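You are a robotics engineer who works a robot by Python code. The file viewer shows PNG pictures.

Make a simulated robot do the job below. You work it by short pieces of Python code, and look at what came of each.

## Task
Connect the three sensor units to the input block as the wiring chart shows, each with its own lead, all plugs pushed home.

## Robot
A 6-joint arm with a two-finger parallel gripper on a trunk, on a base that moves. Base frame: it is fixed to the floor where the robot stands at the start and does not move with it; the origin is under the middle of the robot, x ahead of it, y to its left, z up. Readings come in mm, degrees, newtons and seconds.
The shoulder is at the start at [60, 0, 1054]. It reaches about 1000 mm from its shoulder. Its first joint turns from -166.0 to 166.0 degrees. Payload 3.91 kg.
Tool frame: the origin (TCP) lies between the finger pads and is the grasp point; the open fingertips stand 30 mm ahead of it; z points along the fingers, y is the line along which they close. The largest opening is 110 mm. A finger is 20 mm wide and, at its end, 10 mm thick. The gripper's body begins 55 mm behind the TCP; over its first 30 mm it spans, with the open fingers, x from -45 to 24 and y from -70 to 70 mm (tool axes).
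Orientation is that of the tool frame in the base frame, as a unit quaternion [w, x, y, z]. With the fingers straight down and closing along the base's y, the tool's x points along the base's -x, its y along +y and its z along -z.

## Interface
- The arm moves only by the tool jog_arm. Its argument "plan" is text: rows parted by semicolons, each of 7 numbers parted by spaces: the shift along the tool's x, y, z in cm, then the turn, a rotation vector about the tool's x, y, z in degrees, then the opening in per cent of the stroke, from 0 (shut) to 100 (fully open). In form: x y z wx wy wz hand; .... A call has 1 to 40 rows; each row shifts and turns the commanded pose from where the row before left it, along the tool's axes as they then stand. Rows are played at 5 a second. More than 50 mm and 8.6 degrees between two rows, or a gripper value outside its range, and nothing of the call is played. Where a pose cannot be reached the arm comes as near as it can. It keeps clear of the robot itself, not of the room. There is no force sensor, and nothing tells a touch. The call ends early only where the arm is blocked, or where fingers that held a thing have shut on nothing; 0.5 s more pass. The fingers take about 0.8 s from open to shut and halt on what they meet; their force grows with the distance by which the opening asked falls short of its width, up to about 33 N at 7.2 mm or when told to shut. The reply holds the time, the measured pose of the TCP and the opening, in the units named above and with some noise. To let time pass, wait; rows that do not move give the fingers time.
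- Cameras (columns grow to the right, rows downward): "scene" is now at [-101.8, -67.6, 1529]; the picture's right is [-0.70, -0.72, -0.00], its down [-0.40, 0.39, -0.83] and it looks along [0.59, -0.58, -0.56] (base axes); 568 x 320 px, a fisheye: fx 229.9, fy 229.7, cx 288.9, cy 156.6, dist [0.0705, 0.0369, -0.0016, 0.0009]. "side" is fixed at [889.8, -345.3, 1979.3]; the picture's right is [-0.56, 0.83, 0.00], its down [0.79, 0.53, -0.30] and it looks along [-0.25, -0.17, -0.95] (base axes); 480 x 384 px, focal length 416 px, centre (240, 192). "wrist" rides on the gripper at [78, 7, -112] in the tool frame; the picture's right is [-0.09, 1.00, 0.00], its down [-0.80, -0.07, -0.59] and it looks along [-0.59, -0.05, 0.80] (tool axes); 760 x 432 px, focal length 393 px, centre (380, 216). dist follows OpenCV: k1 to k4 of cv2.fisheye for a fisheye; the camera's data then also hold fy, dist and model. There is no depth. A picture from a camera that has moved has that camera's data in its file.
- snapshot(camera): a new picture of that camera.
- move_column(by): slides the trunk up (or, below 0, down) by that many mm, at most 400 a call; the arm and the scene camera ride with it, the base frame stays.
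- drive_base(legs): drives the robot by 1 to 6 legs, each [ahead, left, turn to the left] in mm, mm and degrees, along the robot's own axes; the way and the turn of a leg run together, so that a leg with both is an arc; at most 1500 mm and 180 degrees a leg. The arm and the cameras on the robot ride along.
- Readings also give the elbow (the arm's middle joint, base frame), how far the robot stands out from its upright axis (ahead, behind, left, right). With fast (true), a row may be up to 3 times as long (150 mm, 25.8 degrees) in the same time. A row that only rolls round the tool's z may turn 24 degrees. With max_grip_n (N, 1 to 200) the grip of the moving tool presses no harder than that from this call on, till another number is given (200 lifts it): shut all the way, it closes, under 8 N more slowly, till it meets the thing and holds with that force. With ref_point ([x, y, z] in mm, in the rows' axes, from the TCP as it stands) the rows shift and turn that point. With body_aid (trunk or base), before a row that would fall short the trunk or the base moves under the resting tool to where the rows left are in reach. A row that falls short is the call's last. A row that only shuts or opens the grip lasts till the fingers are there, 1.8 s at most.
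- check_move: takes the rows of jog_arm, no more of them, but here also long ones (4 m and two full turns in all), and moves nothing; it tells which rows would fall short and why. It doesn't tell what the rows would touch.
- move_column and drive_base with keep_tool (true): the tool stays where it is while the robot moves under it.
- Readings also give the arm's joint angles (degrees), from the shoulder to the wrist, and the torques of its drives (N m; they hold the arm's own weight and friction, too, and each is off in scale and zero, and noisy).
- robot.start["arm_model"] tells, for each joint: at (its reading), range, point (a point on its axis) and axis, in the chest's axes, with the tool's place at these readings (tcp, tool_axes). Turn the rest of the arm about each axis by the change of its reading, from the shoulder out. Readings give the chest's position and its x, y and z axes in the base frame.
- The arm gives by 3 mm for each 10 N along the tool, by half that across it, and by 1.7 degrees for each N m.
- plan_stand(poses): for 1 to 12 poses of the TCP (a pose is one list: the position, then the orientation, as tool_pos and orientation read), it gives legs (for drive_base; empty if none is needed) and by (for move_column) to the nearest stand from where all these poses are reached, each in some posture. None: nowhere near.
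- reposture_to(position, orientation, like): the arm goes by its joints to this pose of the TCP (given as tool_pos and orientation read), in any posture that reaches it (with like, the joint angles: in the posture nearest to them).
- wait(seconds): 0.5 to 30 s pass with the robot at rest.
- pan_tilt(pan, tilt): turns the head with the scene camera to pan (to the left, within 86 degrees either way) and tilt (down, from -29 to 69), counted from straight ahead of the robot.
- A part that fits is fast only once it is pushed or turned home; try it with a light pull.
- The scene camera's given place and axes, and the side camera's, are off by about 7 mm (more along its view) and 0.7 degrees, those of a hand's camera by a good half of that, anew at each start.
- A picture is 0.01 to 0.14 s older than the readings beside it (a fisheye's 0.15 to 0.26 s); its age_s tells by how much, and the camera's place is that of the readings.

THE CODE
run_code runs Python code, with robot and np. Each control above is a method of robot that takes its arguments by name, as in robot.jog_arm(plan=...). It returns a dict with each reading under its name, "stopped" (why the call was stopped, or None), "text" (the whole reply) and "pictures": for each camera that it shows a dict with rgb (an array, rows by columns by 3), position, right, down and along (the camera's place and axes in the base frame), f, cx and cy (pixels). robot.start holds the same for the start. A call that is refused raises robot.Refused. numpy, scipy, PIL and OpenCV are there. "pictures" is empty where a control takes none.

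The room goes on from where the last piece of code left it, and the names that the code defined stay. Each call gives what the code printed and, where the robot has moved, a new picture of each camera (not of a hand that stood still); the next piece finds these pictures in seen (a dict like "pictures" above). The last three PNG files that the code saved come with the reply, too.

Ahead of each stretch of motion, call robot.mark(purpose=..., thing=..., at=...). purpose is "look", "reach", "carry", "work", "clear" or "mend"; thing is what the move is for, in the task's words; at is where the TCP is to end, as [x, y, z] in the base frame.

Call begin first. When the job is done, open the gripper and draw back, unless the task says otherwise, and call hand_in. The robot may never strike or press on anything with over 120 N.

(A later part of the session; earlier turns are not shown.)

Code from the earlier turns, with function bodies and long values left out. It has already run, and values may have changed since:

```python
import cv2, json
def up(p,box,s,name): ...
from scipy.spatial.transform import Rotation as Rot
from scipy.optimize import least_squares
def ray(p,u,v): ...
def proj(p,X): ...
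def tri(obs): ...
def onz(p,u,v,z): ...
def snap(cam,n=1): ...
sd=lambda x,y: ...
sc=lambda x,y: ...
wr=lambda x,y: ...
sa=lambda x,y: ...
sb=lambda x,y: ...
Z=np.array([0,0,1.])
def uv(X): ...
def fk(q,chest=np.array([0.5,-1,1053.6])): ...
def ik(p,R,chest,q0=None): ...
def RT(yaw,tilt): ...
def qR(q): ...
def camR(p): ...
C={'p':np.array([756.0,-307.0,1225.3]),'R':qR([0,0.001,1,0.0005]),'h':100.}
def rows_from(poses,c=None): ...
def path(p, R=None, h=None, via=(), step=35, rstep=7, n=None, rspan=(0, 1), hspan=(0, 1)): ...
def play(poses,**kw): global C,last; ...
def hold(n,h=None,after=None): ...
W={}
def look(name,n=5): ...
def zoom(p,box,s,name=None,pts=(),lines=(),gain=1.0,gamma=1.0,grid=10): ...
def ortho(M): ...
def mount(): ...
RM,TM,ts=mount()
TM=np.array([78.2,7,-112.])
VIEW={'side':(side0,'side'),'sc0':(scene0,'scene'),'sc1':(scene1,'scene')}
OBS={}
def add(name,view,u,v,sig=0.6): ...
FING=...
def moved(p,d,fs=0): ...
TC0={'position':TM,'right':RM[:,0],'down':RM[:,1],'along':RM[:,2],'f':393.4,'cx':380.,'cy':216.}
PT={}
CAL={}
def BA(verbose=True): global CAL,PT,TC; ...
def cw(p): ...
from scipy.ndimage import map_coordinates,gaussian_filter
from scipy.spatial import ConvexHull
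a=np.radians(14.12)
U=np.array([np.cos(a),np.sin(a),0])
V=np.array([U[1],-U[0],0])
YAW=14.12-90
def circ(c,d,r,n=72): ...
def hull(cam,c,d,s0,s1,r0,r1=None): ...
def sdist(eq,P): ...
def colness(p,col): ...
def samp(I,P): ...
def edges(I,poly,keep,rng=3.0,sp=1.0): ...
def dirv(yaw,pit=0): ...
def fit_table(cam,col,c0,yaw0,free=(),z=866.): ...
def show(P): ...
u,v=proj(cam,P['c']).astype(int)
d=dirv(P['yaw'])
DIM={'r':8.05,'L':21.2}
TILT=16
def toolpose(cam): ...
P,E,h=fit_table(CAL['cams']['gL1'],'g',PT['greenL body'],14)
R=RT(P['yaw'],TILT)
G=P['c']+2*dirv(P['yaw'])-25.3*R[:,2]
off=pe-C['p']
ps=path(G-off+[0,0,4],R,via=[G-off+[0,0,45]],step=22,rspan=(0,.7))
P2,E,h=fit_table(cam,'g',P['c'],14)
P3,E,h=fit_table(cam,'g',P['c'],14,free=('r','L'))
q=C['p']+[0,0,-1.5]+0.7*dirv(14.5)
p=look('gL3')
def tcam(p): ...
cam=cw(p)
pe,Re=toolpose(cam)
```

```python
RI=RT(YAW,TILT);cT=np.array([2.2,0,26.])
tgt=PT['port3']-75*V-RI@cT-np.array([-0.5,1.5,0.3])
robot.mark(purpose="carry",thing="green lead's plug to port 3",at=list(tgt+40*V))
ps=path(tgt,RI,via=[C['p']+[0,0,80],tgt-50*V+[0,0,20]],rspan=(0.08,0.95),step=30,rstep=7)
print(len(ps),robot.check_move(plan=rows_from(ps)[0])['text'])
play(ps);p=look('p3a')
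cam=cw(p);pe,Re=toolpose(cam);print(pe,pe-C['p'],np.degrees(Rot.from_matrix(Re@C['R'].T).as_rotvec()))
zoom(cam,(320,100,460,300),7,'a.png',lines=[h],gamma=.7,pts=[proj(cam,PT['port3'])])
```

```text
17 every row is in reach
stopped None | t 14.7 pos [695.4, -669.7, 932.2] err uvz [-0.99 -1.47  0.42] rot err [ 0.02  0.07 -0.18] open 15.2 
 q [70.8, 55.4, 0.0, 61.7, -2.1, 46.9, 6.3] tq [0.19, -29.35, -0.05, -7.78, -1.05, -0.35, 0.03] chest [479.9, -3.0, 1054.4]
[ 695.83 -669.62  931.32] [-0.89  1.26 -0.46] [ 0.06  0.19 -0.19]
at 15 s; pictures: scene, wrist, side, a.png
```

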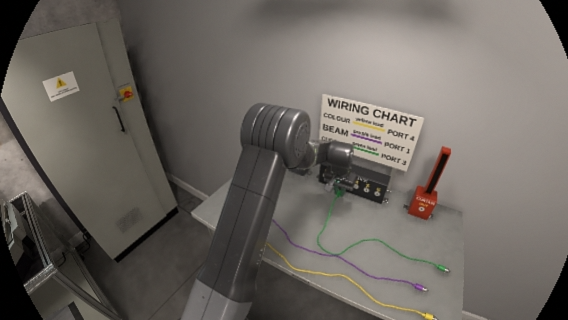

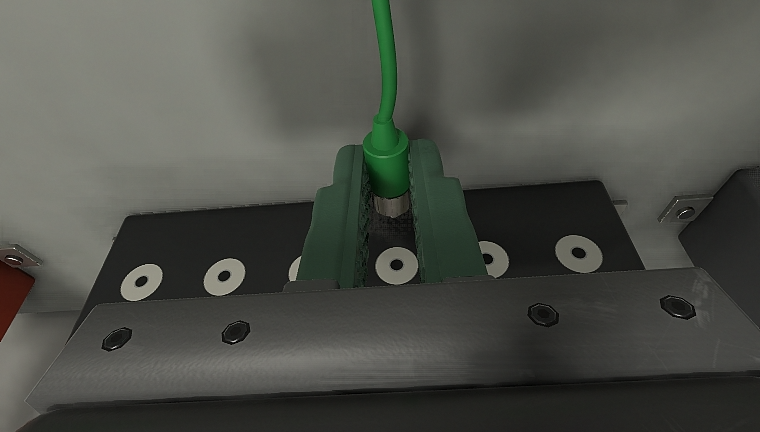

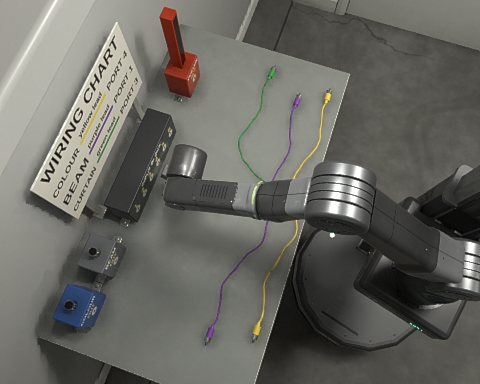

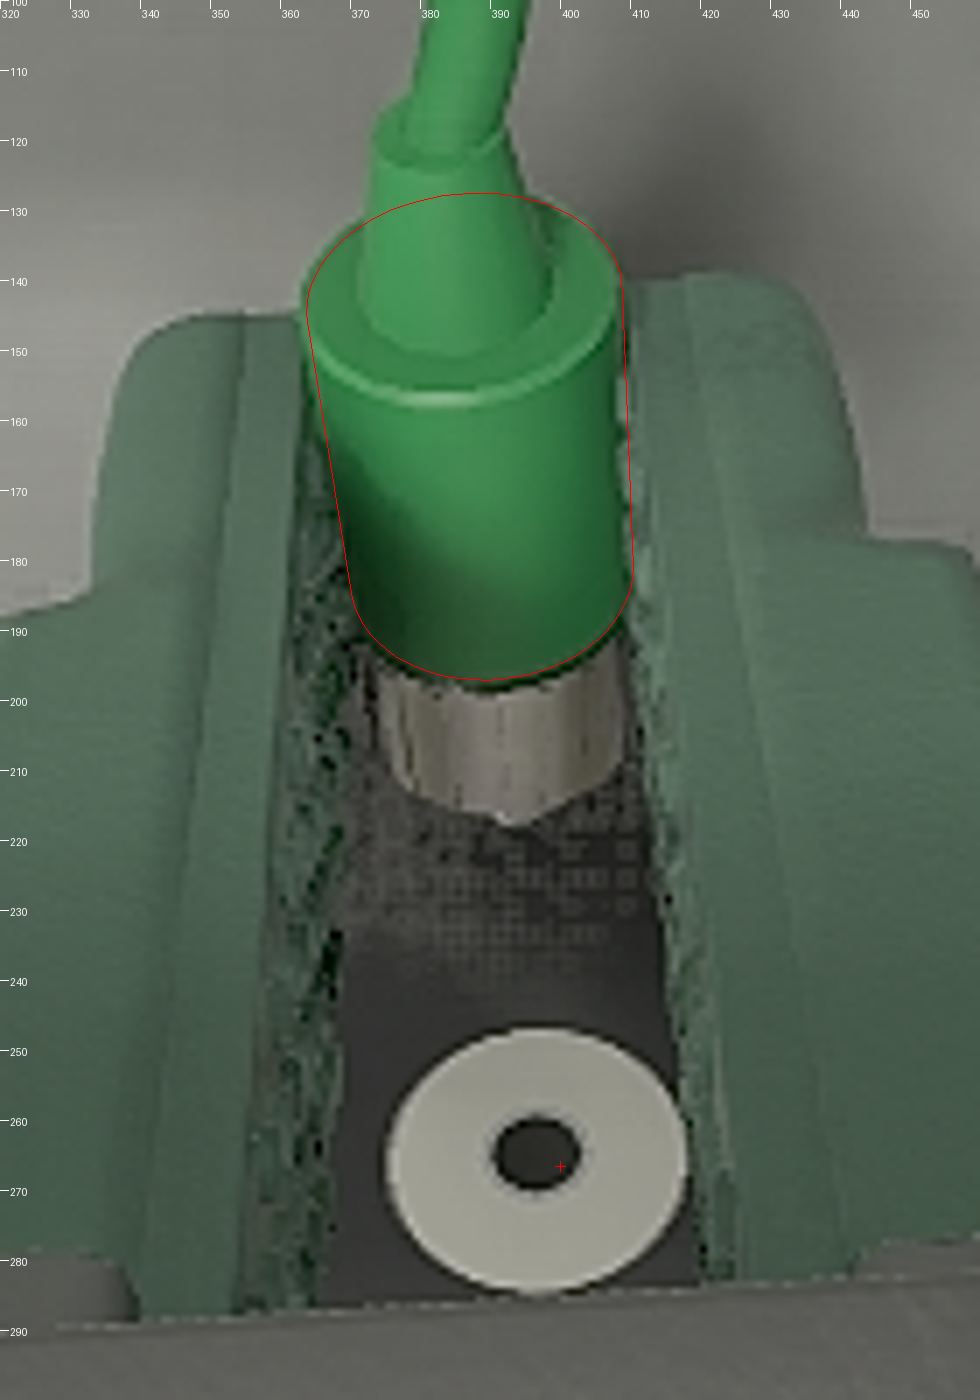

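```python
RR=11.0
def lum(p): return p['rgb'].astype(float).mean(2)
def fit_ring(cam,c0,keep=lambda Q:np.ones(len(Q),bool),px=None,n=None,rngs=(4,2.5,2)):
    n=V if n is None else n;c=np.array(c0,float);I=lum(cam)
    if px is not None:
        o,d=ray(cam,*px);c=o+d*np.linalg.norm(c-o)
    H=lambda c:hull(cam,c,n,0,1e-3,RR)
    for rng in rngs:
        E=edges(I,H(c)[0],keep,rng)
        s=least_squares(lambda x:sdist(H(c+x)[1],E),np.zeros(3),loss='soft_l1',f_scale=.3);c=c+s.x
    return c,proj(cam,c),np.sqrt(np.mean(s.fun**2)),H(c)[0]
body=lambda Q:Q[:,1]<304.5-(Q[:,0]-97)*0.0618-3
Ls=[]
for n,px in (('port6',(142,282)),('port5',(224,277)),('port3',(396.6,265.6)),('port1',(579,254))):
    c,q,e,hh=fit_ring(cam,PT[n],body,px);print(n,uv(c),q,e,np.linalg.norm(c-cam['position'])/np.linalg.norm(PT[n]-cam['position']));add(n,'p3a',*q,0.25);Ls.append(hh)
for n,vw in (('port1','w1'),('beam','w1'),('colour','gL1'),('port6','w0')):
    cc=CAL['cams'][vw];c,q,e,hh=fit_ring(cc,PT[n],rngs=(2,2));print(n,vw,uv(c),q,e,np.linalg.norm(c-cc['position'])/np.linalg.norm(PT[n]-cc['position']));add(n,vw,*q,0.3)
zoom(cam,(0,190,260,330),6,'a.png',lines=Ls,gamma=.7)
zoom(cam,(500,150,760,290),6,'b.png',lines=Ls,gamma=.7)
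```

```text
port6 [373.71 894.45 908.4 ] [141.76 281.81] 0.10784007958484157 0.98521691333551
port5 [419.2  894.61 908.24] [224.53 276.41] 0.10751982093990349 0.9865933511435784
port3 [510.31 894.96 907.87] [396.74 265.17] 0.12089049074153489 0.9798869249679241
port1 [601.53 894.96 907.73] [578.58 253.32] 0.13577858970712148 0.9836098602931911
port1 w1 [603.64 893.32 910.76] [ 13.32 105.57] 0.11200013271125371 0.9898866470291359
beam w1 [746.43 890.35 913.82] [108.01 206.57] 0.13249664160631122 0.9824687531232769
colour gL1 [876.14 894.05 909.36] [104.56 248.53] 0.0843289669913012 0.9848336039442341
port6 w0 [369.52 890.46 912.63] [ 87.15 273.74] 0.09946203924712418 0.9860559703499132
at 15 s; pictures: a.png, b.png
```

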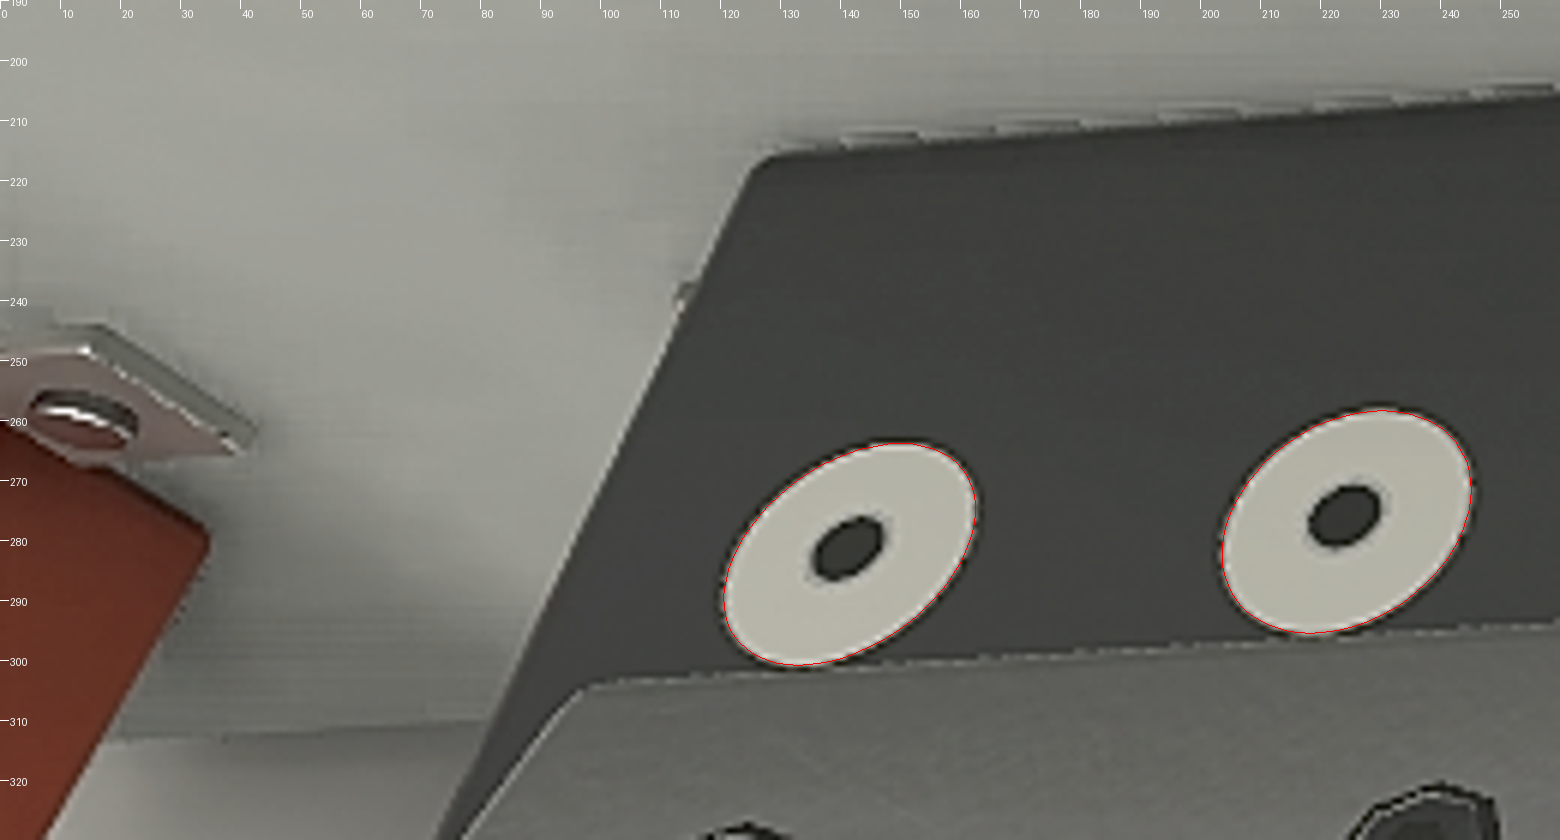

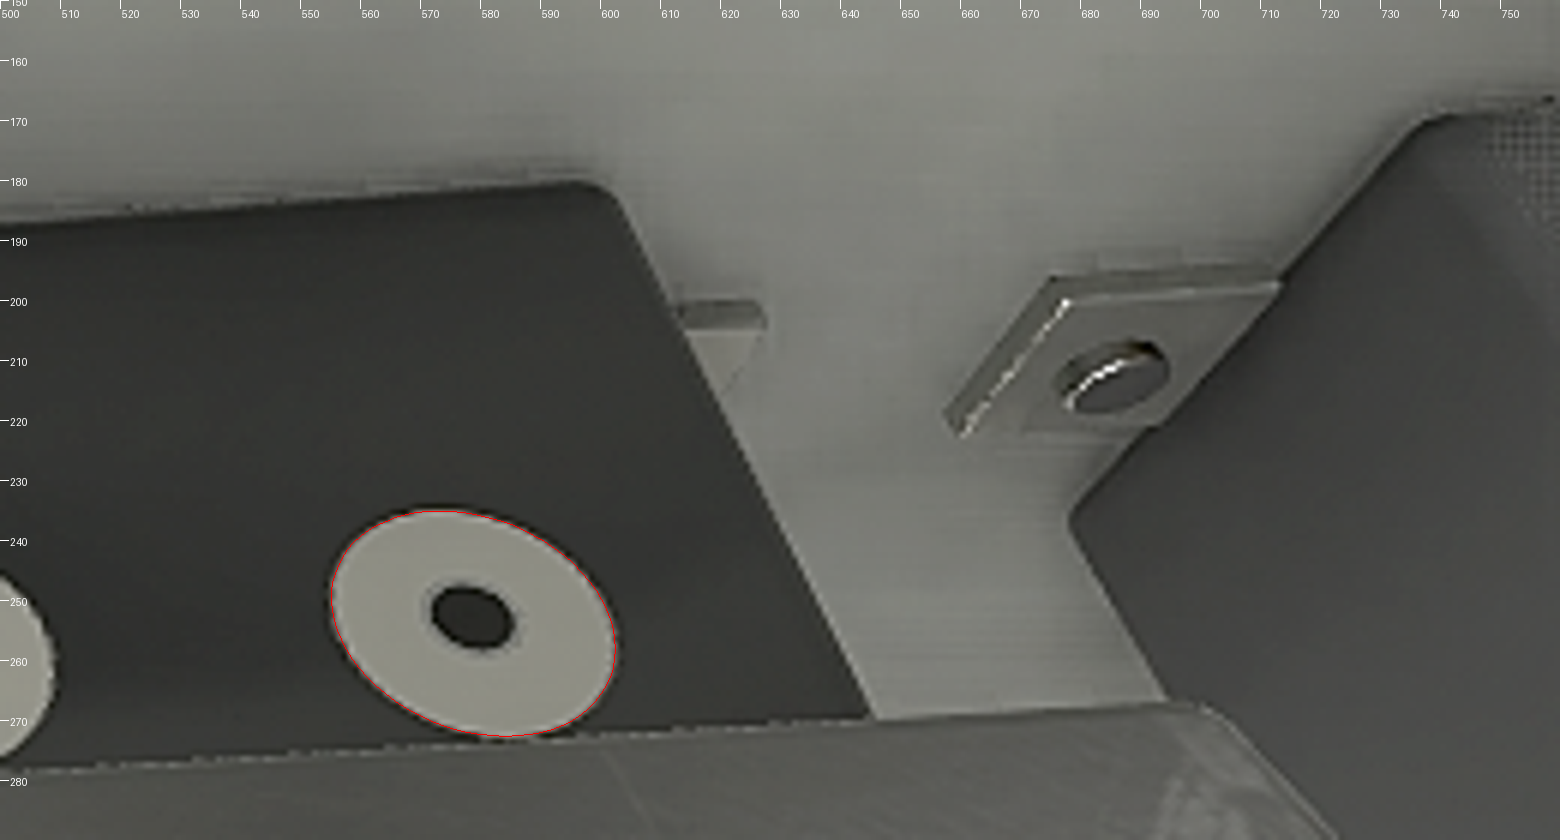

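```python
RR=11.16
def avgpose(p):
    if 'pos_raw' in p: return
    p['pos_raw']=p['position'].copy();R=ortho(camR(p))@RM.T
    p['position']=(p['pos_raw']+np.array(p['r']['tool_pos'])+R@TM)/2
RM_,TM_,ts=mount();print(TM_,ts.std(0))
for k in W: avgpose(W[k])
_look=look
def look(name,n=5):
    p=_look(name,n);avgpose(p);return p
add('screw beamR','w1',76.7,163.2);add('screw beamR','p3a',685.3,212.8);add('screw beamR','side',*sb(531,357)[1:],0.8)
cc=cw(W['gL2']);c,q,e,hh=fit_ring(cc,PT['colour'],lambda Q:(Q[:,0]-41)*28+(Q[:,1]-375)*16<-120,(22,381));print(uv(c),q,e);add('colour','gL2',*q,0.3)
P,E,hh=fit_table(cc,'g',[914,-473.5],14.5);add('greenL body','gL2',*proj(cc,P['c']),0.3)
cc=cw(W['gL1'])
for col,n in (('g','greenL body'),('y','yellowL body')):
    P,E,hh=fit_table(cc,col,PT[n],14.5);add(n,'gL1',*proj(cc,P['c']),0.3)
import inspect
def BA(verbose=True):
    global PT,CAL,TC
    views=dict(VIEW);views.update({k:(p,'wrist') for k,p in W.items() if any(v==k for _,v in OBS)})
    vk=list(views);names=[n for n in sorted({n for n,_ in OBS}) if sum(m==n for m,_ in OBS)>1]
    X0=[PT[n] if n in PT else tri([(views[v][0],*OBS[(m,v)][:2]) for m,v in OBS if m==n])[0] for n in names]
    byv={v:np.array([(names.index(m),)+OBS[(m,w)] for m,w in OBS if w==v and m in names]) for v in vk}
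    def un(x):
        M={'wrist':x[:6],'side':x[6:12],'scene':x[12:18]};ex=x[18:22];D=x[22:22+6*len(vk)].reshape(-1,6);X=x[22+6*len(vk):].reshape(-1,3)
        cams={v:moved(views[v][0],M[views[v][1]]+D[i],ex[0] if views[v][1]=='wrist' else 0) for i,v in enumerate(vk)}
        return M,ex,D,X,cams
    ip=[names.index('port%d'%i) for i in range(1,7)]
    def f(x):
        M,ex,D,X,cams=un(x);r=[M['wrist']/[3,3,6,.4,.4,.4],M['side']/[6,6,10,.7,.7,.7],M['scene']/[6,6,10,.7,.7,.7],ex/[0.005,1,.5,.5],(D/[.6,.6,.6,.08,.08,.08]).ravel()]
        for v in vk:
            a=byv[v]
            if len(a): r.append(((proj(cams[v],X[a[:,0].astype(int)])-a[:,1:3])/a[:,3:4]).ravel()*1.5)
        tc=moved(TC0,M['wrist'],ex[0])
        for (sx,sy),w,u,v in FING: r.append((proj(tc,[sx*(10+ex[2]),sy*(w/2+ex[3]),30+ex[1]])-[u,v])/[0.4,0.4 if sx>0 else 1.2])
        for grp in (['port%d'%i for i in range(1,7)]+['beam','colour','curtain'],[n for n in names if n.endswith('body')],[n for n in names if n.startswith('table corner')]):
            z=np.array([X[names.index(n)][2] for n in grp]);r.append((z-z.mean())/0.2)
        r.append(np.diff(X[ip],2,axis=0).ravel()/0.03)
        return np.concatenate(r)
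    s=least_squares(f,np.r_[np.zeros(22+6*len(vk)),np.ravel(X0)],loss='soft_l1',f_scale=2,x_scale='jac')
    M,ex,D,X,cams=un(s.x);PT=dict(zip(names,X));CAL={'M':M,'ex':ex,'cams':cams};TC=moved(TC0,M['wrist'],ex[0])
    sdv=np.sqrt(np.diag(np.linalg.inv(s.jac.T@s.jac)))
    print('rms',np.sqrt(np.mean(s.fun**2)),M,ex*[100,1,1,1],'sd',sdv[:6],TC['position']);print(dict(zip(vk,D)))
    d=X[ip[0]]-X[ip[5]];print('pitch',np.linalg.norm(d)/5,'dir',np.degrees(np.arctan2(d[1],d[0])))
    if verbose:
        for i,n in enumerate(names): print(n,X[i],uv(X[i]),sdv[22+6*len(vk):].reshape(-1,3)[i],{v:np.round(proj(cams[v],X[i])-OBS[(m,v)][:2],1).tolist() for m,v in OBS if m==n and views[v][1]=='wrist'})
BA()
for vw in ('gL1','gL2'):
    P,E,hh=fit_table(CAL['cams'][vw],'g',PT['greenL body'],14.5,free=('r','L'),z=PT['greenL body'][2]);show(P)
    pe,Re=toolpose(CAL['cams'][vw]);print(Re.T@(P['c']-pe),pe-W[vw]['C']['p'])
pe,Re=toolpose(CAL['cams']['p3a']);print(pe-C['p'])
```

```text
[  78.22    6.47 -111.3 ] [0.78 0.97 0.43]
[878.07 894.97 908.39] [ 22.63 380.99] 0.09534422802653249
rms 0.46702795096953964 {'wrist': array([-2.83, -1.52,  8.31, -0.07, -0.19,  0.12]), 'side': array([ 2.21, -1.35,  4.82, -0.5 ,  0.16,  0.57]), 'scene': array([ 6.4 , -2.3 ,  2.1 , -0.37,  0.47,  0.31])} [-0.15 -0.78 -0.32  0.43] sd [0.28 0.69 1.01 0.12 0.1  0.07] [  74.74    3.85 -104.41]
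{'side': array([ 0.02, -0.01,  0.02, -0.01,  0.  ,  0.01]), 'sc0': array([ 0.12,  0.04,  0.02, -0.01,  0.03,  0.01]), 'sc1': array([-0.07, -0.06, -0.01,  0.01, -0.02, -0.01]), 'w1': array([ 0.04,  0.29,  0.24, -0.04,  0.04,  0.  ]), 'gL1': array([ 0.33,  0.06, -0.22,  0.02, -0.  , -0.05]), 'w0': array([-0.13, -0.04, -0.07, -0.02, -0.06,  0.04]), 'gL2': array([-0.34, -0.4 , -0.06,  0.03, -0.03,  0.04]), 'p3a': array([ 0.23, -0.07, -0.21,  0.01,  0.05, -0.02])}
pitch 46.1553532703269 dir 14.169861282110615
beam [ 943.86 -686.85  907.47] [747.78 896.35 907.47] [0.82 0.81 1.2 ] {'w1': [0.0, 0.0]}
beam FLb [ 985.33 -679.06  857.53] [789.9  898.92 857.53] [1.42 1.42 1.84] {'w1': [0.5, 0.0], 'gL1': [-0.3, 0.0]}
beam FRb [ 904.5  -698.94  858.18] [706.66 898.48 858.18] [1.28 1.99 2.7 ] {'w1': [0.1, 0.0]}
block BR top [ 568.08 -850.54  961.49] [343.43 963.43 961.49] [1.24 1.82 1.71] {'w0': [0.0, -0.0]}
block FR bottom [ 552.32 -786.23  860.51] [343.83 897.21 860.51] [1.26 1.83 2.07] {'w0': [-0.3, 0.2]}
block FR top [ 553.72 -786.9   960.21] [345.02 898.21 960.21] [1.3  1.72 1.76] {'w0': [-0.3, -0.1]}
blue FRb [1030.87 -666.09  858.84] [837.23 897.45 858.84] [1.68 1.34 1.81] {'gL1': [-0.1, -0.0]}
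chart BR [ 521.37 -898.79  982.99] [286.35 998.82 982.99] [1.45 2.39 2.64] {}
chart TR [ 521.9  -898.55 1224.13] [ 286.93  998.73 1224.13] [1.5  2.39 2.22] {}
colour [1070.57 -655.01  907.5 ] [878.43 896.39 907.5 ] [1.28 0.9  1.19] {'gL1': [0.0, 0.0], 'gL2': [-0.0, -0.0]}
curtain [ 399.45 -823.5   907.47] [186.49 896.07 907.47] [1.5 1.8 1.2] {}
gL tip [ 941.75 -465.92  868.81] [799.63 681.59 868.81] [1.22 0.52 1.72] {'w1': [-0.1, 0.3], 'gL1': [0.1, -0.2]}
greenL body [ 913.62 -473.52  866.98] [770.5  682.09 866.98] [0.7  0.42 1.19] {'w1': [-0.0, 0.4], 'gL1': [0.0, -0.0], 'gL2': [-0.0, 0.0]}
greenR body [ 242.   -651.58  866.97] [ 75.73 690.93 866.97] [1.03 1.21 1.2 ] {'w0': [0.2, 0.1]}
port1 [ 803.3  -722.25  907.45] [602.83 896.39 907.45] [0.64 0.81 1.19] {'w1': [0.0, 0.0], 'p3a': [-0.0, 0.0]}
port2 [ 758.55 -733.55  907.46] [556.68 896.43 907.46] [0.58 0.81 1.19] {}
port3 [ 713.8  -744.85  907.47] [510.52 896.47 907.47] [0.57 0.82 1.19] {'p3a': [-0.0, 0.0]}
port4 [ 669.05 -756.14  907.47] [464.37 896.51 907.47] [0.62 0.85 1.19] {}
port5 [ 624.29 -767.44  907.48] [418.21 896.55 907.48] [0.7  0.88 1.19] {'p3a': [-0.0, -0.0]}
port6 [ 579.54 -778.74  907.49] [372.05 896.59 907.49] [0.81 0.93 1.19] {'w0': [0.0, -0.0], 'p3a': [0.0, -0.0]}
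purpleL body [ 957.84 -387.91  866.94] [834.27 609.86 866.94] [0.86 0.61 1.2 ] {'w1': [-0.1, -0.1], 'gL1': [0.1, 0.3]}
purpleR body [ 280.13 -539.28  866.98] [140.11 591.33 866.98] [1.01 1.   1.2 ] {'w0': [0.0, -0.1]}
red FL bottom [ 439.85 -814.87  860.25] [227.77 897.55 860.25] [1.19 2.02 2.1 ] {'w0': [0.1, -0.1]}
screw beamR [ 899.01 -733.27  863.05] [692.97 930.44 863.05] [1.08 1.15 1.45] {'w1': [-0.2, -0.2], 'p3a': [0.1, -0.2]}
screw blue [1022.37 -698.77  866.  ] [821.02 927.07 866.  ] [1.48 1.42 1.71] {'w1': [-0.1, -0.3], 'gL1': [0.0, 0.2]}
table corner BR [ 240.58 -994.94  857.75] [  -9.41 1023.57  857.75] [1.85 2.49 1.58] {}
table corner FL [1069.59 -212.45  857.76] [985.44 466.96 857.76] [1.33 1.26 1.57] {'w1': [-0.1, 0.2], 'gL1': [0.1, -0.5]}
table corner FR [ 102.32 -455.46  857.72] [-11.88 466.67 857.72] [2.16 1.93 1.58] {}
yL tip [ 917.88 -286.6   867.57] [820.23 501.86 867.57] [0.85 0.9  1.4 ] {'w1': [0.0, -0.0], 'gL1': [-0.0, 0.0]}
yellowL body [ 888.83 -293.45  866.97] [790.39 501.42 866.97] [0.7  0.76 1.19] {'w1': [0.1, -0.2], 'gL1': [-0.0, 0.0]}
yellowR body [ 215.94 -471.29  866.99] [ 94.45 509.73 866.99] [1.57 1.54 1.2 ] {}
{'x': 913.64, 'y': -473.53, 'yaw': 14.7, 'z': 866.98, 'pit': 0.0, 'r': 8.03, 'L': 21.14, 'rms': 0.1}
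[ 16.17 -14.37 123.03] [-0.44  1.25  0.67]
{'x': 913.6, 'y': -473.53, 'yaw': 14.48, 'z': 866.98, 'pit': 0.0, 'r': 8.1, 'L': 20.78, 'rms': 0.16}
[ 2.04  0.1  27.29] [-1.62  1.02 -0.17]
[-0.8   1.5   0.04]
at 15 s; pictures: none, as the robot has not moved
```

```python
a=np.radians(14.17);U=np.array([np.cos(a),np.sin(a),0]);V=np.array([U[1],-U[0],0]);YAW=14.17-90
dT=np.array([-np.cos(np.radians(TILT)),0,np.sin(np.radians(TILT))]);cT=np.array([2.3,-0.15,25.66])
tip=pe+Re@(cT+32.3*dT);e=uv(PT['port3']-tip);print('socket - tip',e,'axis',uv(Re@dT)*57.3)
RI=RT(YAW+0.12,TILT)
tipc=C['p']+C['R']@(cT+32.3*dT)
tgt=tipc+U*e[0]+Z*e[2]+V*(e[1]-12)-RI@(cT+32.3*dT)
play(path(tgt,RI,step=15));p=look('p3b')
cam=cw(p);pe,Re=toolpose(cam);print(pe-C['p'])
def model(cT,dT): return [hull(TC,cT,dT,-10.6,10.6,8.05)[0],proj(TC,circ(cT-10.6*dT,dT,8.05)),hull(TC,cT,dT,10.6,22.3,8.05)[0],hull(TC,cT,dT,22.3,31,2.4)[0]]
zoom(cam,(340,110,440,270),9,'a.png',lines=model(cT,dT),gamma=.7,pts=[proj(cam,PT['port3'])])
```

```text
socket - tip [-0.8  40.44  1.02] axis [-0.19 57.3  -0.12]
stopped None | t 16.0 pos [701.3, -696.8, 932.9] err uvz [-0.99 -2.19  0.1 ] rot err [ 0.02  0.07 -0.35] open 15.2 
 q [71.1, 58.7, 0.0, 54.8, -1.9, 50.6, 5.8] tq [1.08, -30.12, 0.0, -8.71, -1.09, -0.25, 0.02] chest [479.9, -3.1, 1054.4]
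[-0.97  2.05 -0.41]
at 16 s; pictures: scene, wrist, side, a.png
```

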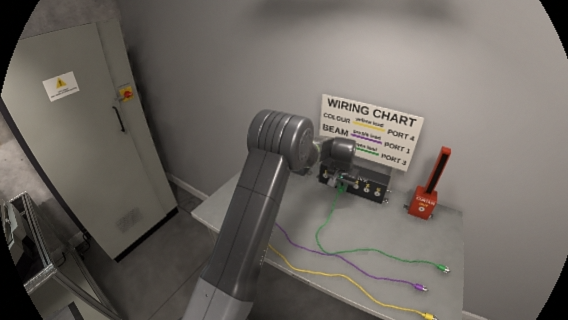

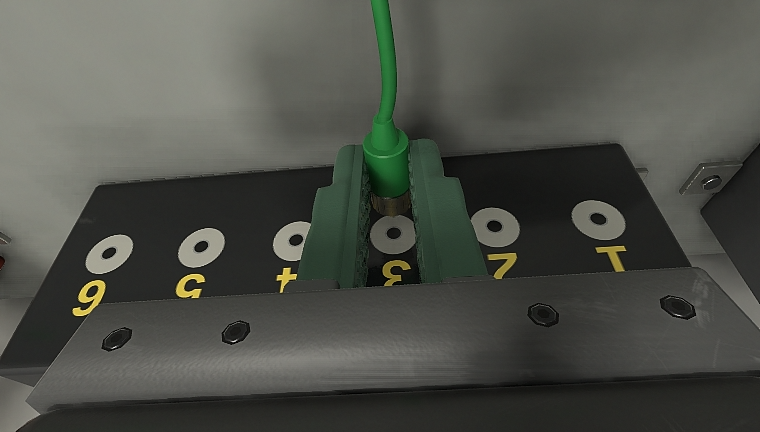

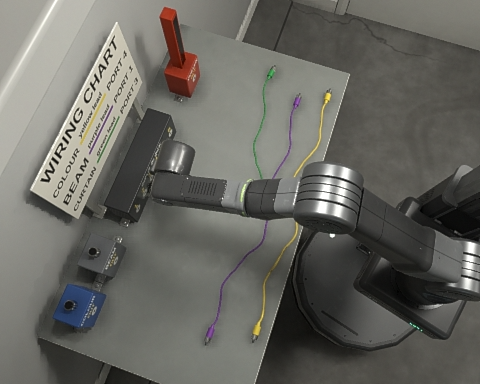

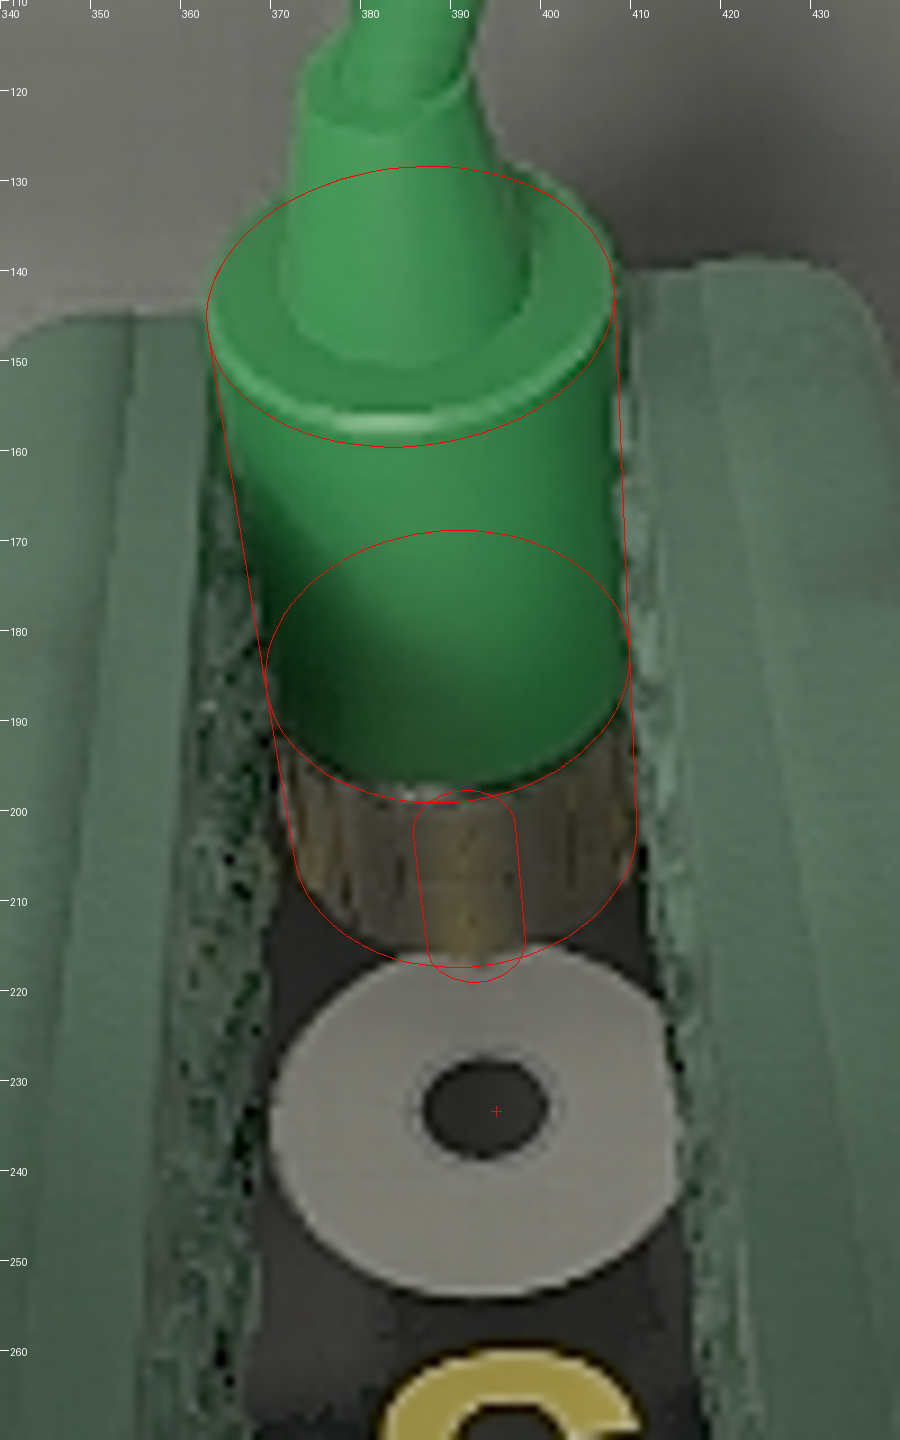

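```python
cT=cT-0.3*TC['down']
from matplotlib.path import Path as MP
```

```text
Traceback (most recent call last):
  File "code20", line 3, in <module>
    from matplotlib.path import Path as MP
ModuleNotFoundError: No module named 'matplotlib'
at 16 s; pictures: none, as the robot has not moved
```

```python
MASK=np.ones((432,760),np.uint8)
for poly in ([(335,143),(365,143),(372,215),(368,292),(280,295),(280,280),(295,278),(312,188),(332,183)],[(408,138),(438,138),(446,176),(463,178),(487,275),(497,283),(418,285),(411,215)],[(362,110),(412,110),(412,205),(404,215),(392,219),(378,214),(368,200)],[(0,432),(24,400),(92,303),(700,266),(760,340),(760,432)]):
    cv2.fillPoly(MASK,[np.int32(poly)],0)
MASK=cv2.erode(MASK,np.ones((7,7),np.uint8));MASK[:,:3]=0;MASK[:,-3:]=0
free=lambda Q:samp(MASK.astype(float),Q)>0.9
def rings(name,ns,keep=free,rngs=(5,2.5,2)):
    cam=cw(W[name]);L=[]
    for n in ns:
        c,q,e,hh=fit_ring(cam,PT[n],keep,rngs=rngs);print(n,uv(c),q,round(e,2));add(n,name,*q,0.25);L.append(hh)
    return L
rings('p3b',['port6','port5','port3','port2','port1']);BA(False)
pe,Re=toolpose(CAL['cams']['p3b']);print(pe-C['p'])
tip=pe+Re@(cT+32.3*dT);e=uv(PT['port3']-tip);print('socket - tip',e,'axis',uv(Re@dT)*57.3)
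P,E,hh=fit_table(CAL['cams']['gL2'],'g',PT['greenL body'],14.5,z=PT['greenL body'][2]);a,b=toolpose(CAL['cams']['gL2']);print(b.T@(P['c']-a),PT['greenL body'],PT['port3'])
# height of the block's lower edge
cc=CAL['cams']['p3b'];I=lum(cc)
for u in (130,200,280,480,540,600):
    v0=int(185-(u-100)*0.081);col=I[v0-6:v0+7,u-2:u+3].mean(1);g=-np.diff(col);i=g.argmax();v=v0-6+1+ (g[i-1:i+2]@np.arange(i-1,i+2))/g[i-1:i+2].sum()
    o,d=ray(cc,u+.5,v);X=o+d*((PT['port3']-o)@V)/(d@V);print(u,round(v,1),uv(X))
```

```text
port6 [370.65 896.54 907.6 ] [109.61 253.48] 0.13
port5 [416.83 896.58 907.59] [201.64 247.02] 0.12
port3 [509.18 896.88 907.53] [394.   233.68] 0.11
port2 [555.25 896.73 907.66] [494.37 226.62] 0.13
port1 [601.6  897.06 907.48] [598.17 219.37] 0.15
rms 0.46123956336641947 {'wrist': array([-2.8 , -1.44,  8.25, -0.05, -0.2 ,  0.12]), 'side': array([ 2.25, -1.45,  4.69, -0.5 ,  0.17,  0.58]), 'scene': array([ 6.5 , -2.36,  1.88, -0.37,  0.48,  0.32])} [-0.16 -0.85 -0.32  0.44] sd [0.26 0.68 1.01 0.12 0.09 0.06] [  74.71    3.88 -104.51]
{'side': array([ 0.02, -0.01,  0.02, -0.01,  0.  ,  0.01]), 'sc0': array([ 0.12,  0.04,  0.01, -0.02,  0.03,  0.01]), 'sc1': array([-0.06, -0.06, -0.01,  0.01, -0.02, -0.01]), 'w1': array([ 0.05,  0.3 ,  0.23, -0.04,  0.04,  0.01]), 'gL1': array([ 0.32,  0.05, -0.26,  0.02, -0.  , -0.05]), 'w0': array([-0.11, -0.07, -0.06, -0.01, -0.05,  0.04]), 'gL2': array([-0.35, -0.44, -0.12,  0.03, -0.03,  0.04]), 'p3a': array([ 0.07, -0.06, -0.34,  0.01,  0.03,  0.01]), 'p3b': array([ 0.28, -0.01,  0.13,  0.  ,  0.02, -0.03])}
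pitch 46.18109745416861 dir 14.116583340800627
[-0.63  2.01 -0.49]
socket - tip [-0.46 12.55  0.83] axis [-0.19 57.3  -0.06]
[ 2.15  0.1  27.14] [ 913.48 -473.56  867.09] [ 713.55 -744.85  907.57]
130 180.0 [362.54 896.87 858.13]
200 176.9 [403.91 896.87 860.17]
280 168.4 [448.99 896.87 858.6 ]
480 154.5 [557.59 896.87 860.41]
540 149.5 [588.84 896.87 860.38]
600 144.4 [619.57 896.87 860.23]
at 16 s; pictures: none, as the robot has not moved
```

```python
q0=C['p']+U*(-0.46)+Z*0.6
robot.mark(purpose="work",thing="push green plug into port 3",at=list(q0+24*V))
play([(q0+V*s,C['R'],0) for s in (3,6.5,9.5,12,14,16,17.5)]);p=look('p3c')
def rel(name,ns,target,keep=free,cT_=None):
    # camera shift from the rings seen; gives socket - pin tip in table axes
    cam=cw(W[name]);obs=[]
    for n in ns:
        c,q,e,hh=fit_ring(cam,PT[n],keep,rngs=(5,2.5,2));obs.append((n,q,c,e))
    def f(x):
        cc=moved(cam,x);return np.r_[np.concatenate([(proj(cc,PT[n])-q)/0.15 for n,q,c,e in obs]),x/[.8,.8,.8,.08,.08,.08]]
    s=least_squares(f,np.zeros(6));cc=moved(cam,s.x);pe,Re=toolpose(cc)
    tip=pe+Re@(cT+32.3*dT);e=uv(PT[target]-tip)
    print('rings',[(n,uv(c-PT[n]),round(e_,2)) for n,q,c,e_ in obs]);print('actual-cmd',uv(pe-W[name]['C']['p']),'socket - tip',e,'axis',uv(Re@dT)*57.3)
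    return e
e=rel('p3c',['port6','port5','port2','port1'],'port3')
zoom(p,(340,110,440,270),8,'a.png',lines=model(cT,dT),gamma=.7)
```

```text
stopped None | t 17.7 pos [703.6, -711.3, 935.9] err uvz [-1.85 -5.07  2.5 ] rot err [ 0.41  0.2  -0.36] open 15.2 
 q [71.3, 60.7, 0.0, 50.2, -1.7, 53.4, 5.4] tq [0.72, -29.3, -0.18, -10.16, -1.15, -1.4, 0.04] chest [481.3, -1.9, 1053.5]
rings [('port6', array([-0.38, -0.83,  0.8 ]), np.float64(0.13)), ('port5', array([-0.41, -0.86,  0.84]), np.float64(0.14)), ('port2', array([-0.5 , -0.57,  0.62]), np.float64(0.15)), ('port1', array([-0.5 , -0.66,  0.71]), np.float64(0.14))]
actual-cmd [-0.55 -4.26  0.93] socket - tip [ 0.41 -2.64 -0.98] axis [-0.16 57.3  -0.4 ]
at 18 s; pictures: scene, wrist, side, a.png
```

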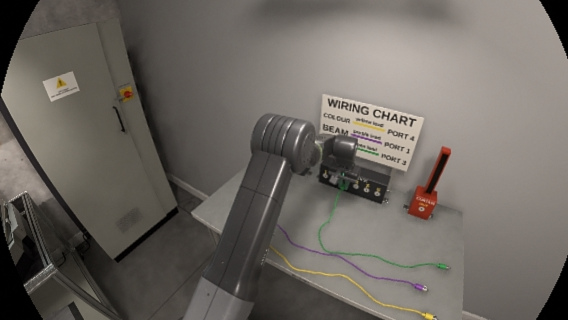

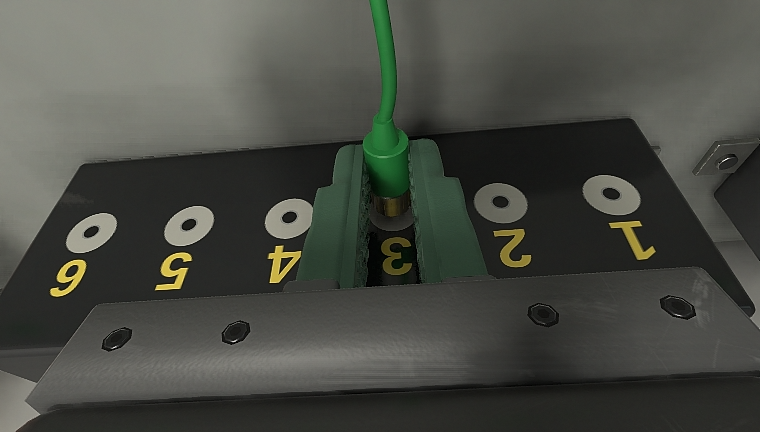

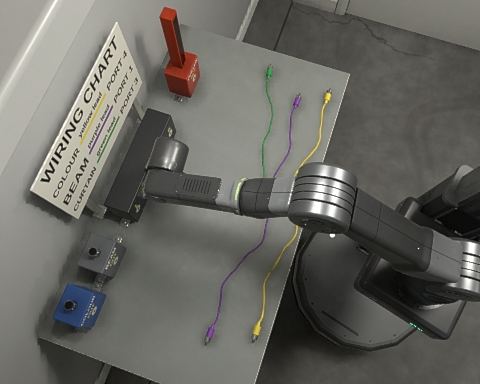

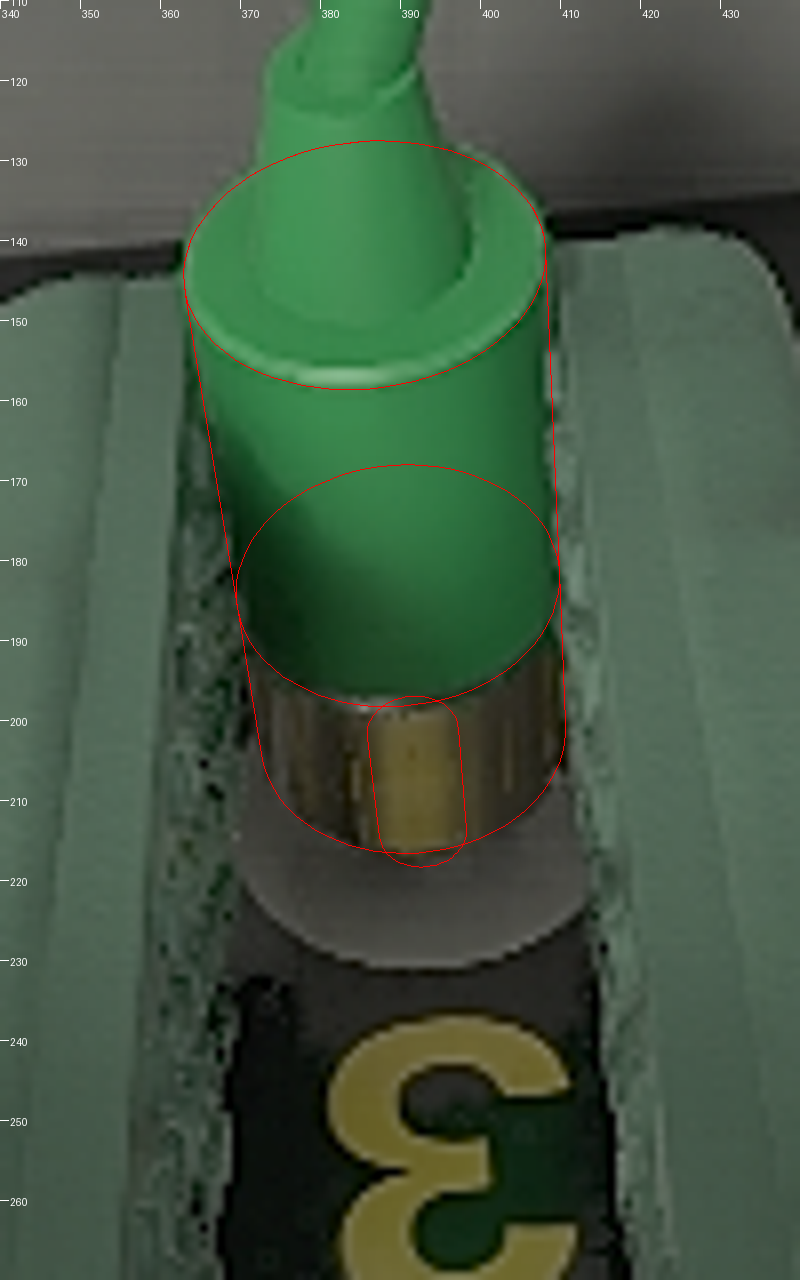

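```python
q0=C['p']+Z*1.0+U*0.2
play([(q0+V*s,C['R'],0) for s in (0.5,2,3.5,5)]);p=look('p3d')
e=rel('p3d',['port6','port5','port2','port1'],'port3')
zoom(p,(340,110,440,270),8,'a.png',lines=model(cT,dT),gamma=.7)
```

```text
stopped None | t 18.9 pos [706.0, -715.9, 935.7] err uvz [-0.85 -5.02  1.3 ] rot err [ 0.65  0.33 -0.3 ] open 15.2 
 q [71.3, 61.4, 0.0, 48.6, -1.6, 54.7, 5.3] tq [0.67, -31.47, 0.05, -11.35, -1.46, -2.29, 0.08] chest [481.2, -1.7, 1053.5]
rings [('port6', array([ 0.32, -0.73,  0.85]), np.float64(0.13)), ('port5', array([ 0.17, -0.61,  0.86]), np.float64(0.13)), ('port2', array([ 0.14, -0.25,  0.81]), np.float64(0.16)), ('port1', array([ 0.23, -0.16,  0.85]), np.float64(0.16))]
actual-cmd [-0.69 -5.09  0.17] socket - tip [ 0.35 -6.61 -0.94] axis [-0.17 57.29 -0.83]
at 19 s; pictures: scene, wrist, side, a.png
```

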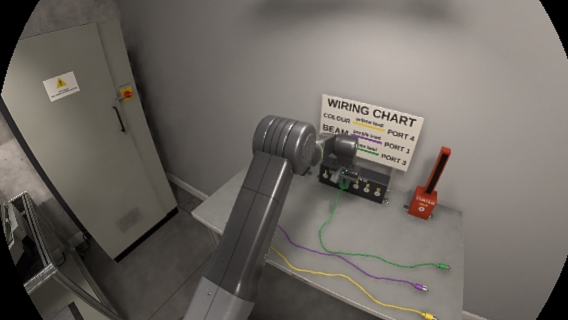

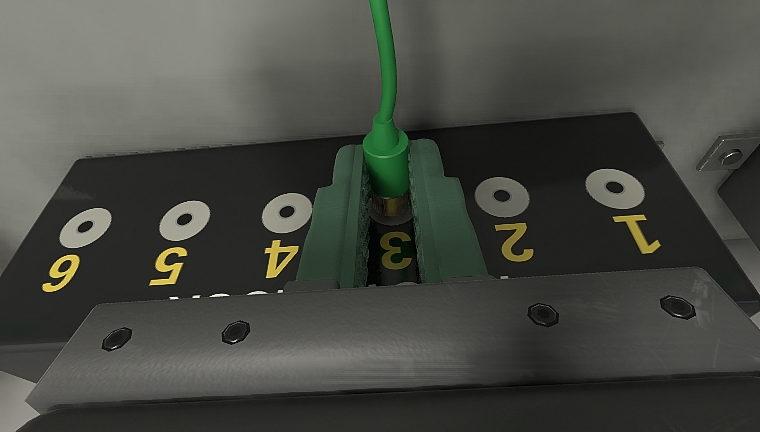

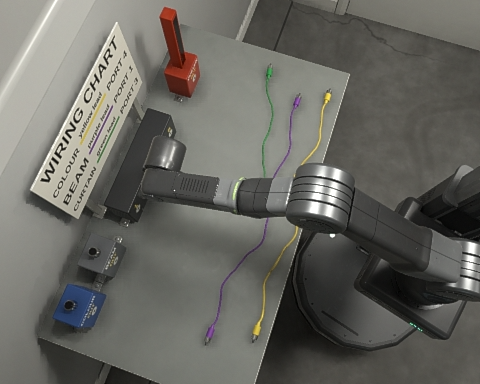

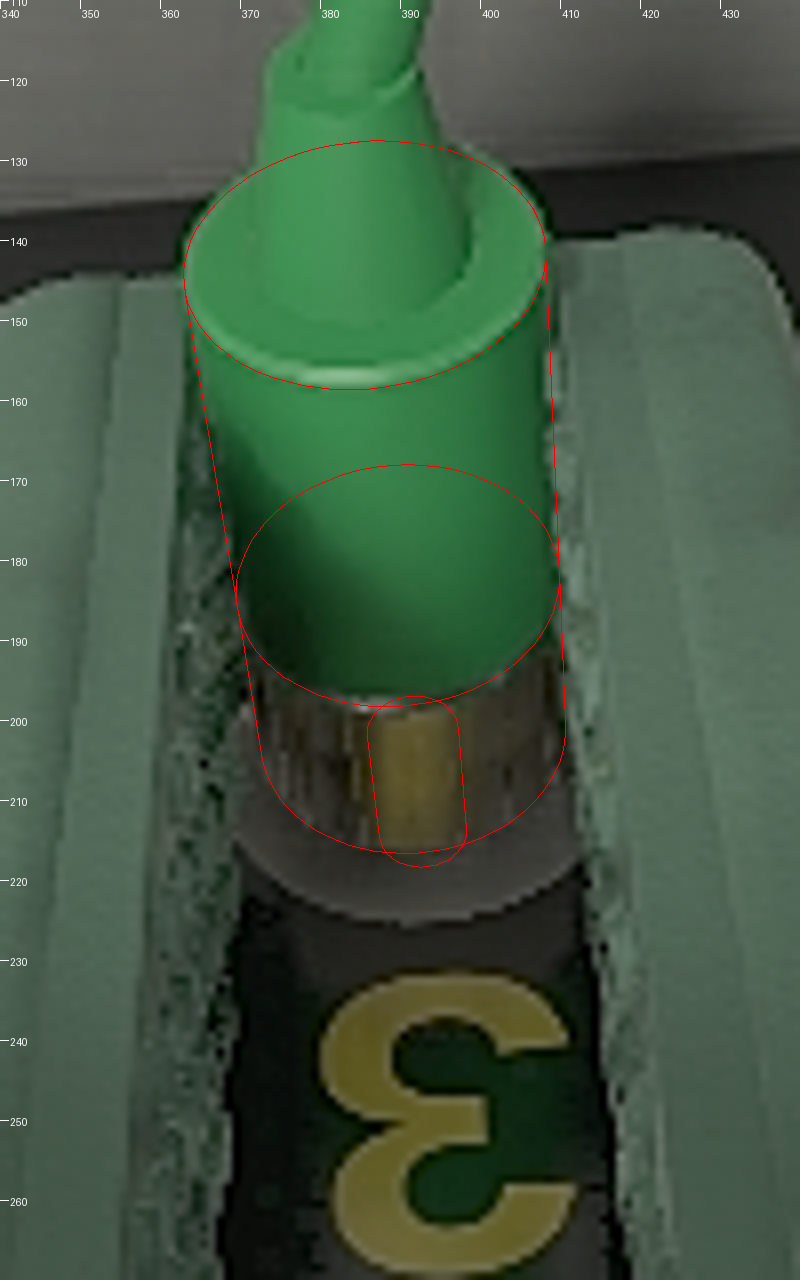

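```python
q0=C['p'].copy()
play([(q0+V*s,C['R'],0) for s in (1.5,3.5,5,6.5)]);p=look('p3e')
e=rel('p3e',['port6','port5','port2','port1'],'port3')
zoom(p,(340,110,440,270),8,'a.png',lines=model(cT,dT),gamma=.7)
```

```text
stopped None | t 20.1 pos [706.1, -716.7, 936.9] err uvz [ -0.95 -10.72   2.5 ] rot err [ 1.14  0.23 -0.26] open 15.2 
 q [71.4, 62.0, 0.0, 47.3, -1.5, 55.8, 5.1] tq [0.98, -32.21, 0.05, -15.09, -1.82, -4.31, 0.08] chest [480.1, -1.8, 1053.3]
rings [('port6', array([ 0.24, -1.13,  1.46]), np.float64(0.14)), ('port5', array([ 0.22, -1.16,  1.45]), np.float64(0.14)), ('port2', array([ 0.1 , -0.84,  1.18]), np.float64(0.16)), ('port1', array([ 0.18, -0.76,  1.13]), np.float64(0.15))]
actual-cmd [-0.69 -9.47  0.37] socket - tip [ 0.32 -8.56 -0.88] axis [-0.16 57.29 -1.22]
at 20 s; pictures: scene, wrist, side, a.png
```

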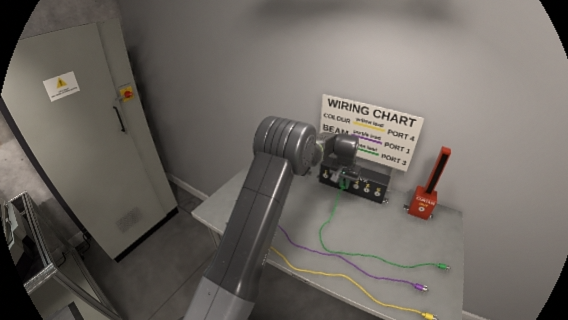

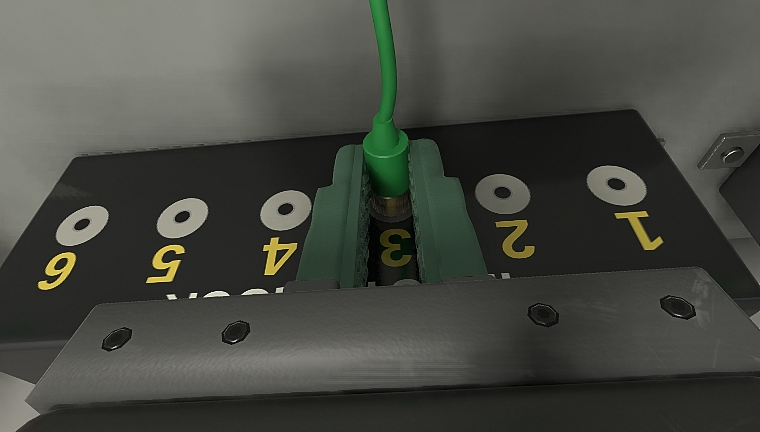

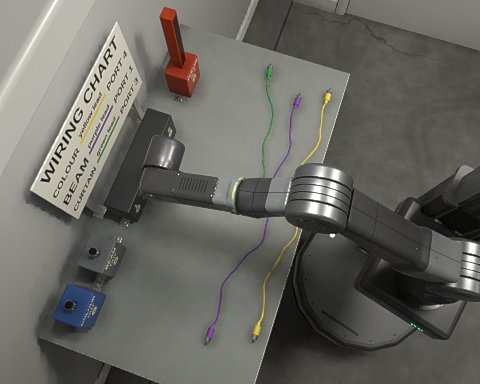

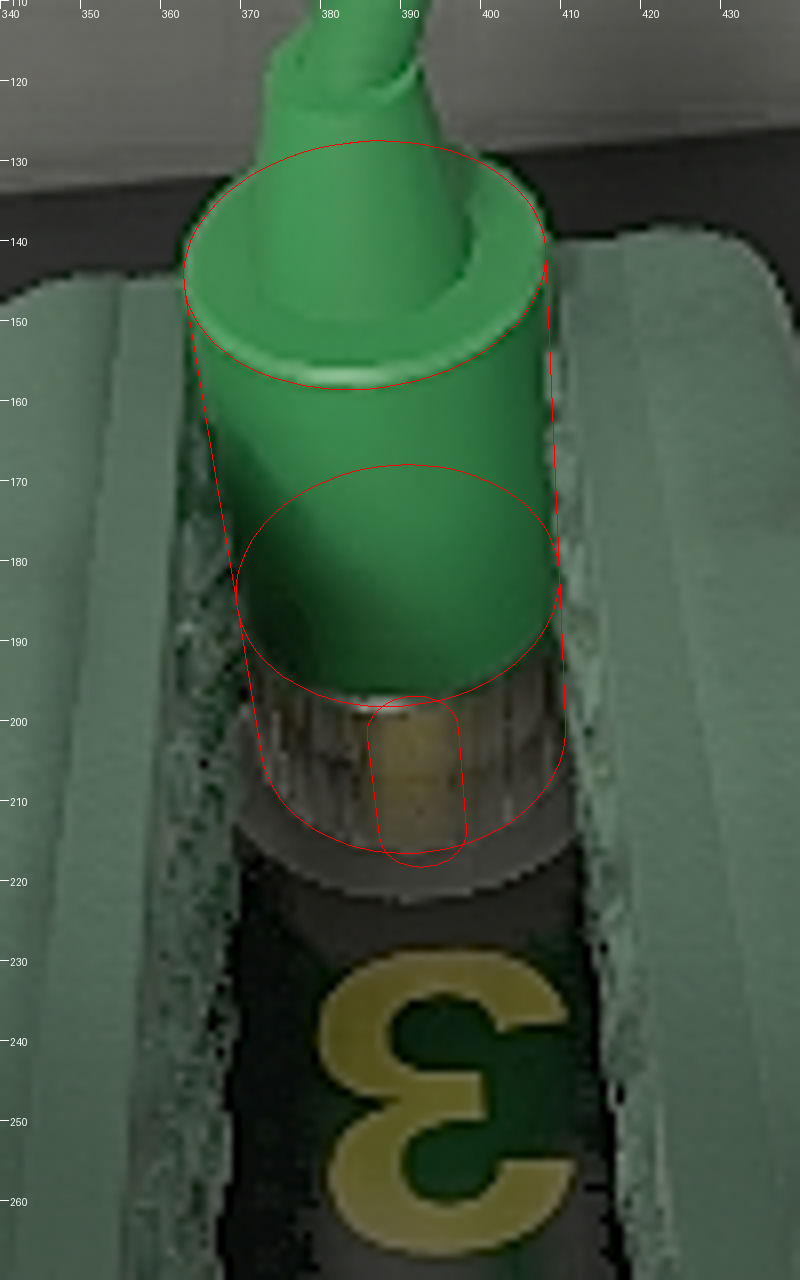

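```python
q0=C['p'].copy()
play([(q0+V*s,C['R'],0) for s in (1,2)]);p=look('p3f')
e=rel('p3f',['port6','port5','port2','port1'],'port3')
zoom(p,(340,110,440,270),8,'a.png',lines=model(cT,dT),gamma=.7)
```

```text
stopped None | t 20.6 pos [706.2, -716.8, 937.0] err uvz [ -0.88 -12.6    2.6 ] rot err [ 1.39  0.34 -0.29] open 15.2 
 q [71.4, 62.3, 0.0, 46.8, -1.4, 56.4, 5.1] tq [0.42, -32.73, -0.09, -17.04, -2.16, -5.24, 0.12] chest [479.7, 0.0, 1053.7]
rings [('port6', array([-0.11, -0.9 ,  1.07]), np.float64(0.13)), ('port5', array([-0.14, -0.89,  1.06]), np.float64(0.14)), ('port2', array([-0.18, -0.55,  0.78]), np.float64(0.17)), ('port1', array([-0.06, -0.47,  0.71]), np.float64(0.13))]
actual-cmd [ -0.63 -11.28   0.49] socket - tip [ 0.26 -8.61 -0.82] axis [-0.16 57.28 -1.5 ]
at 21 s; pictures: scene, wrist, side, a.png
```

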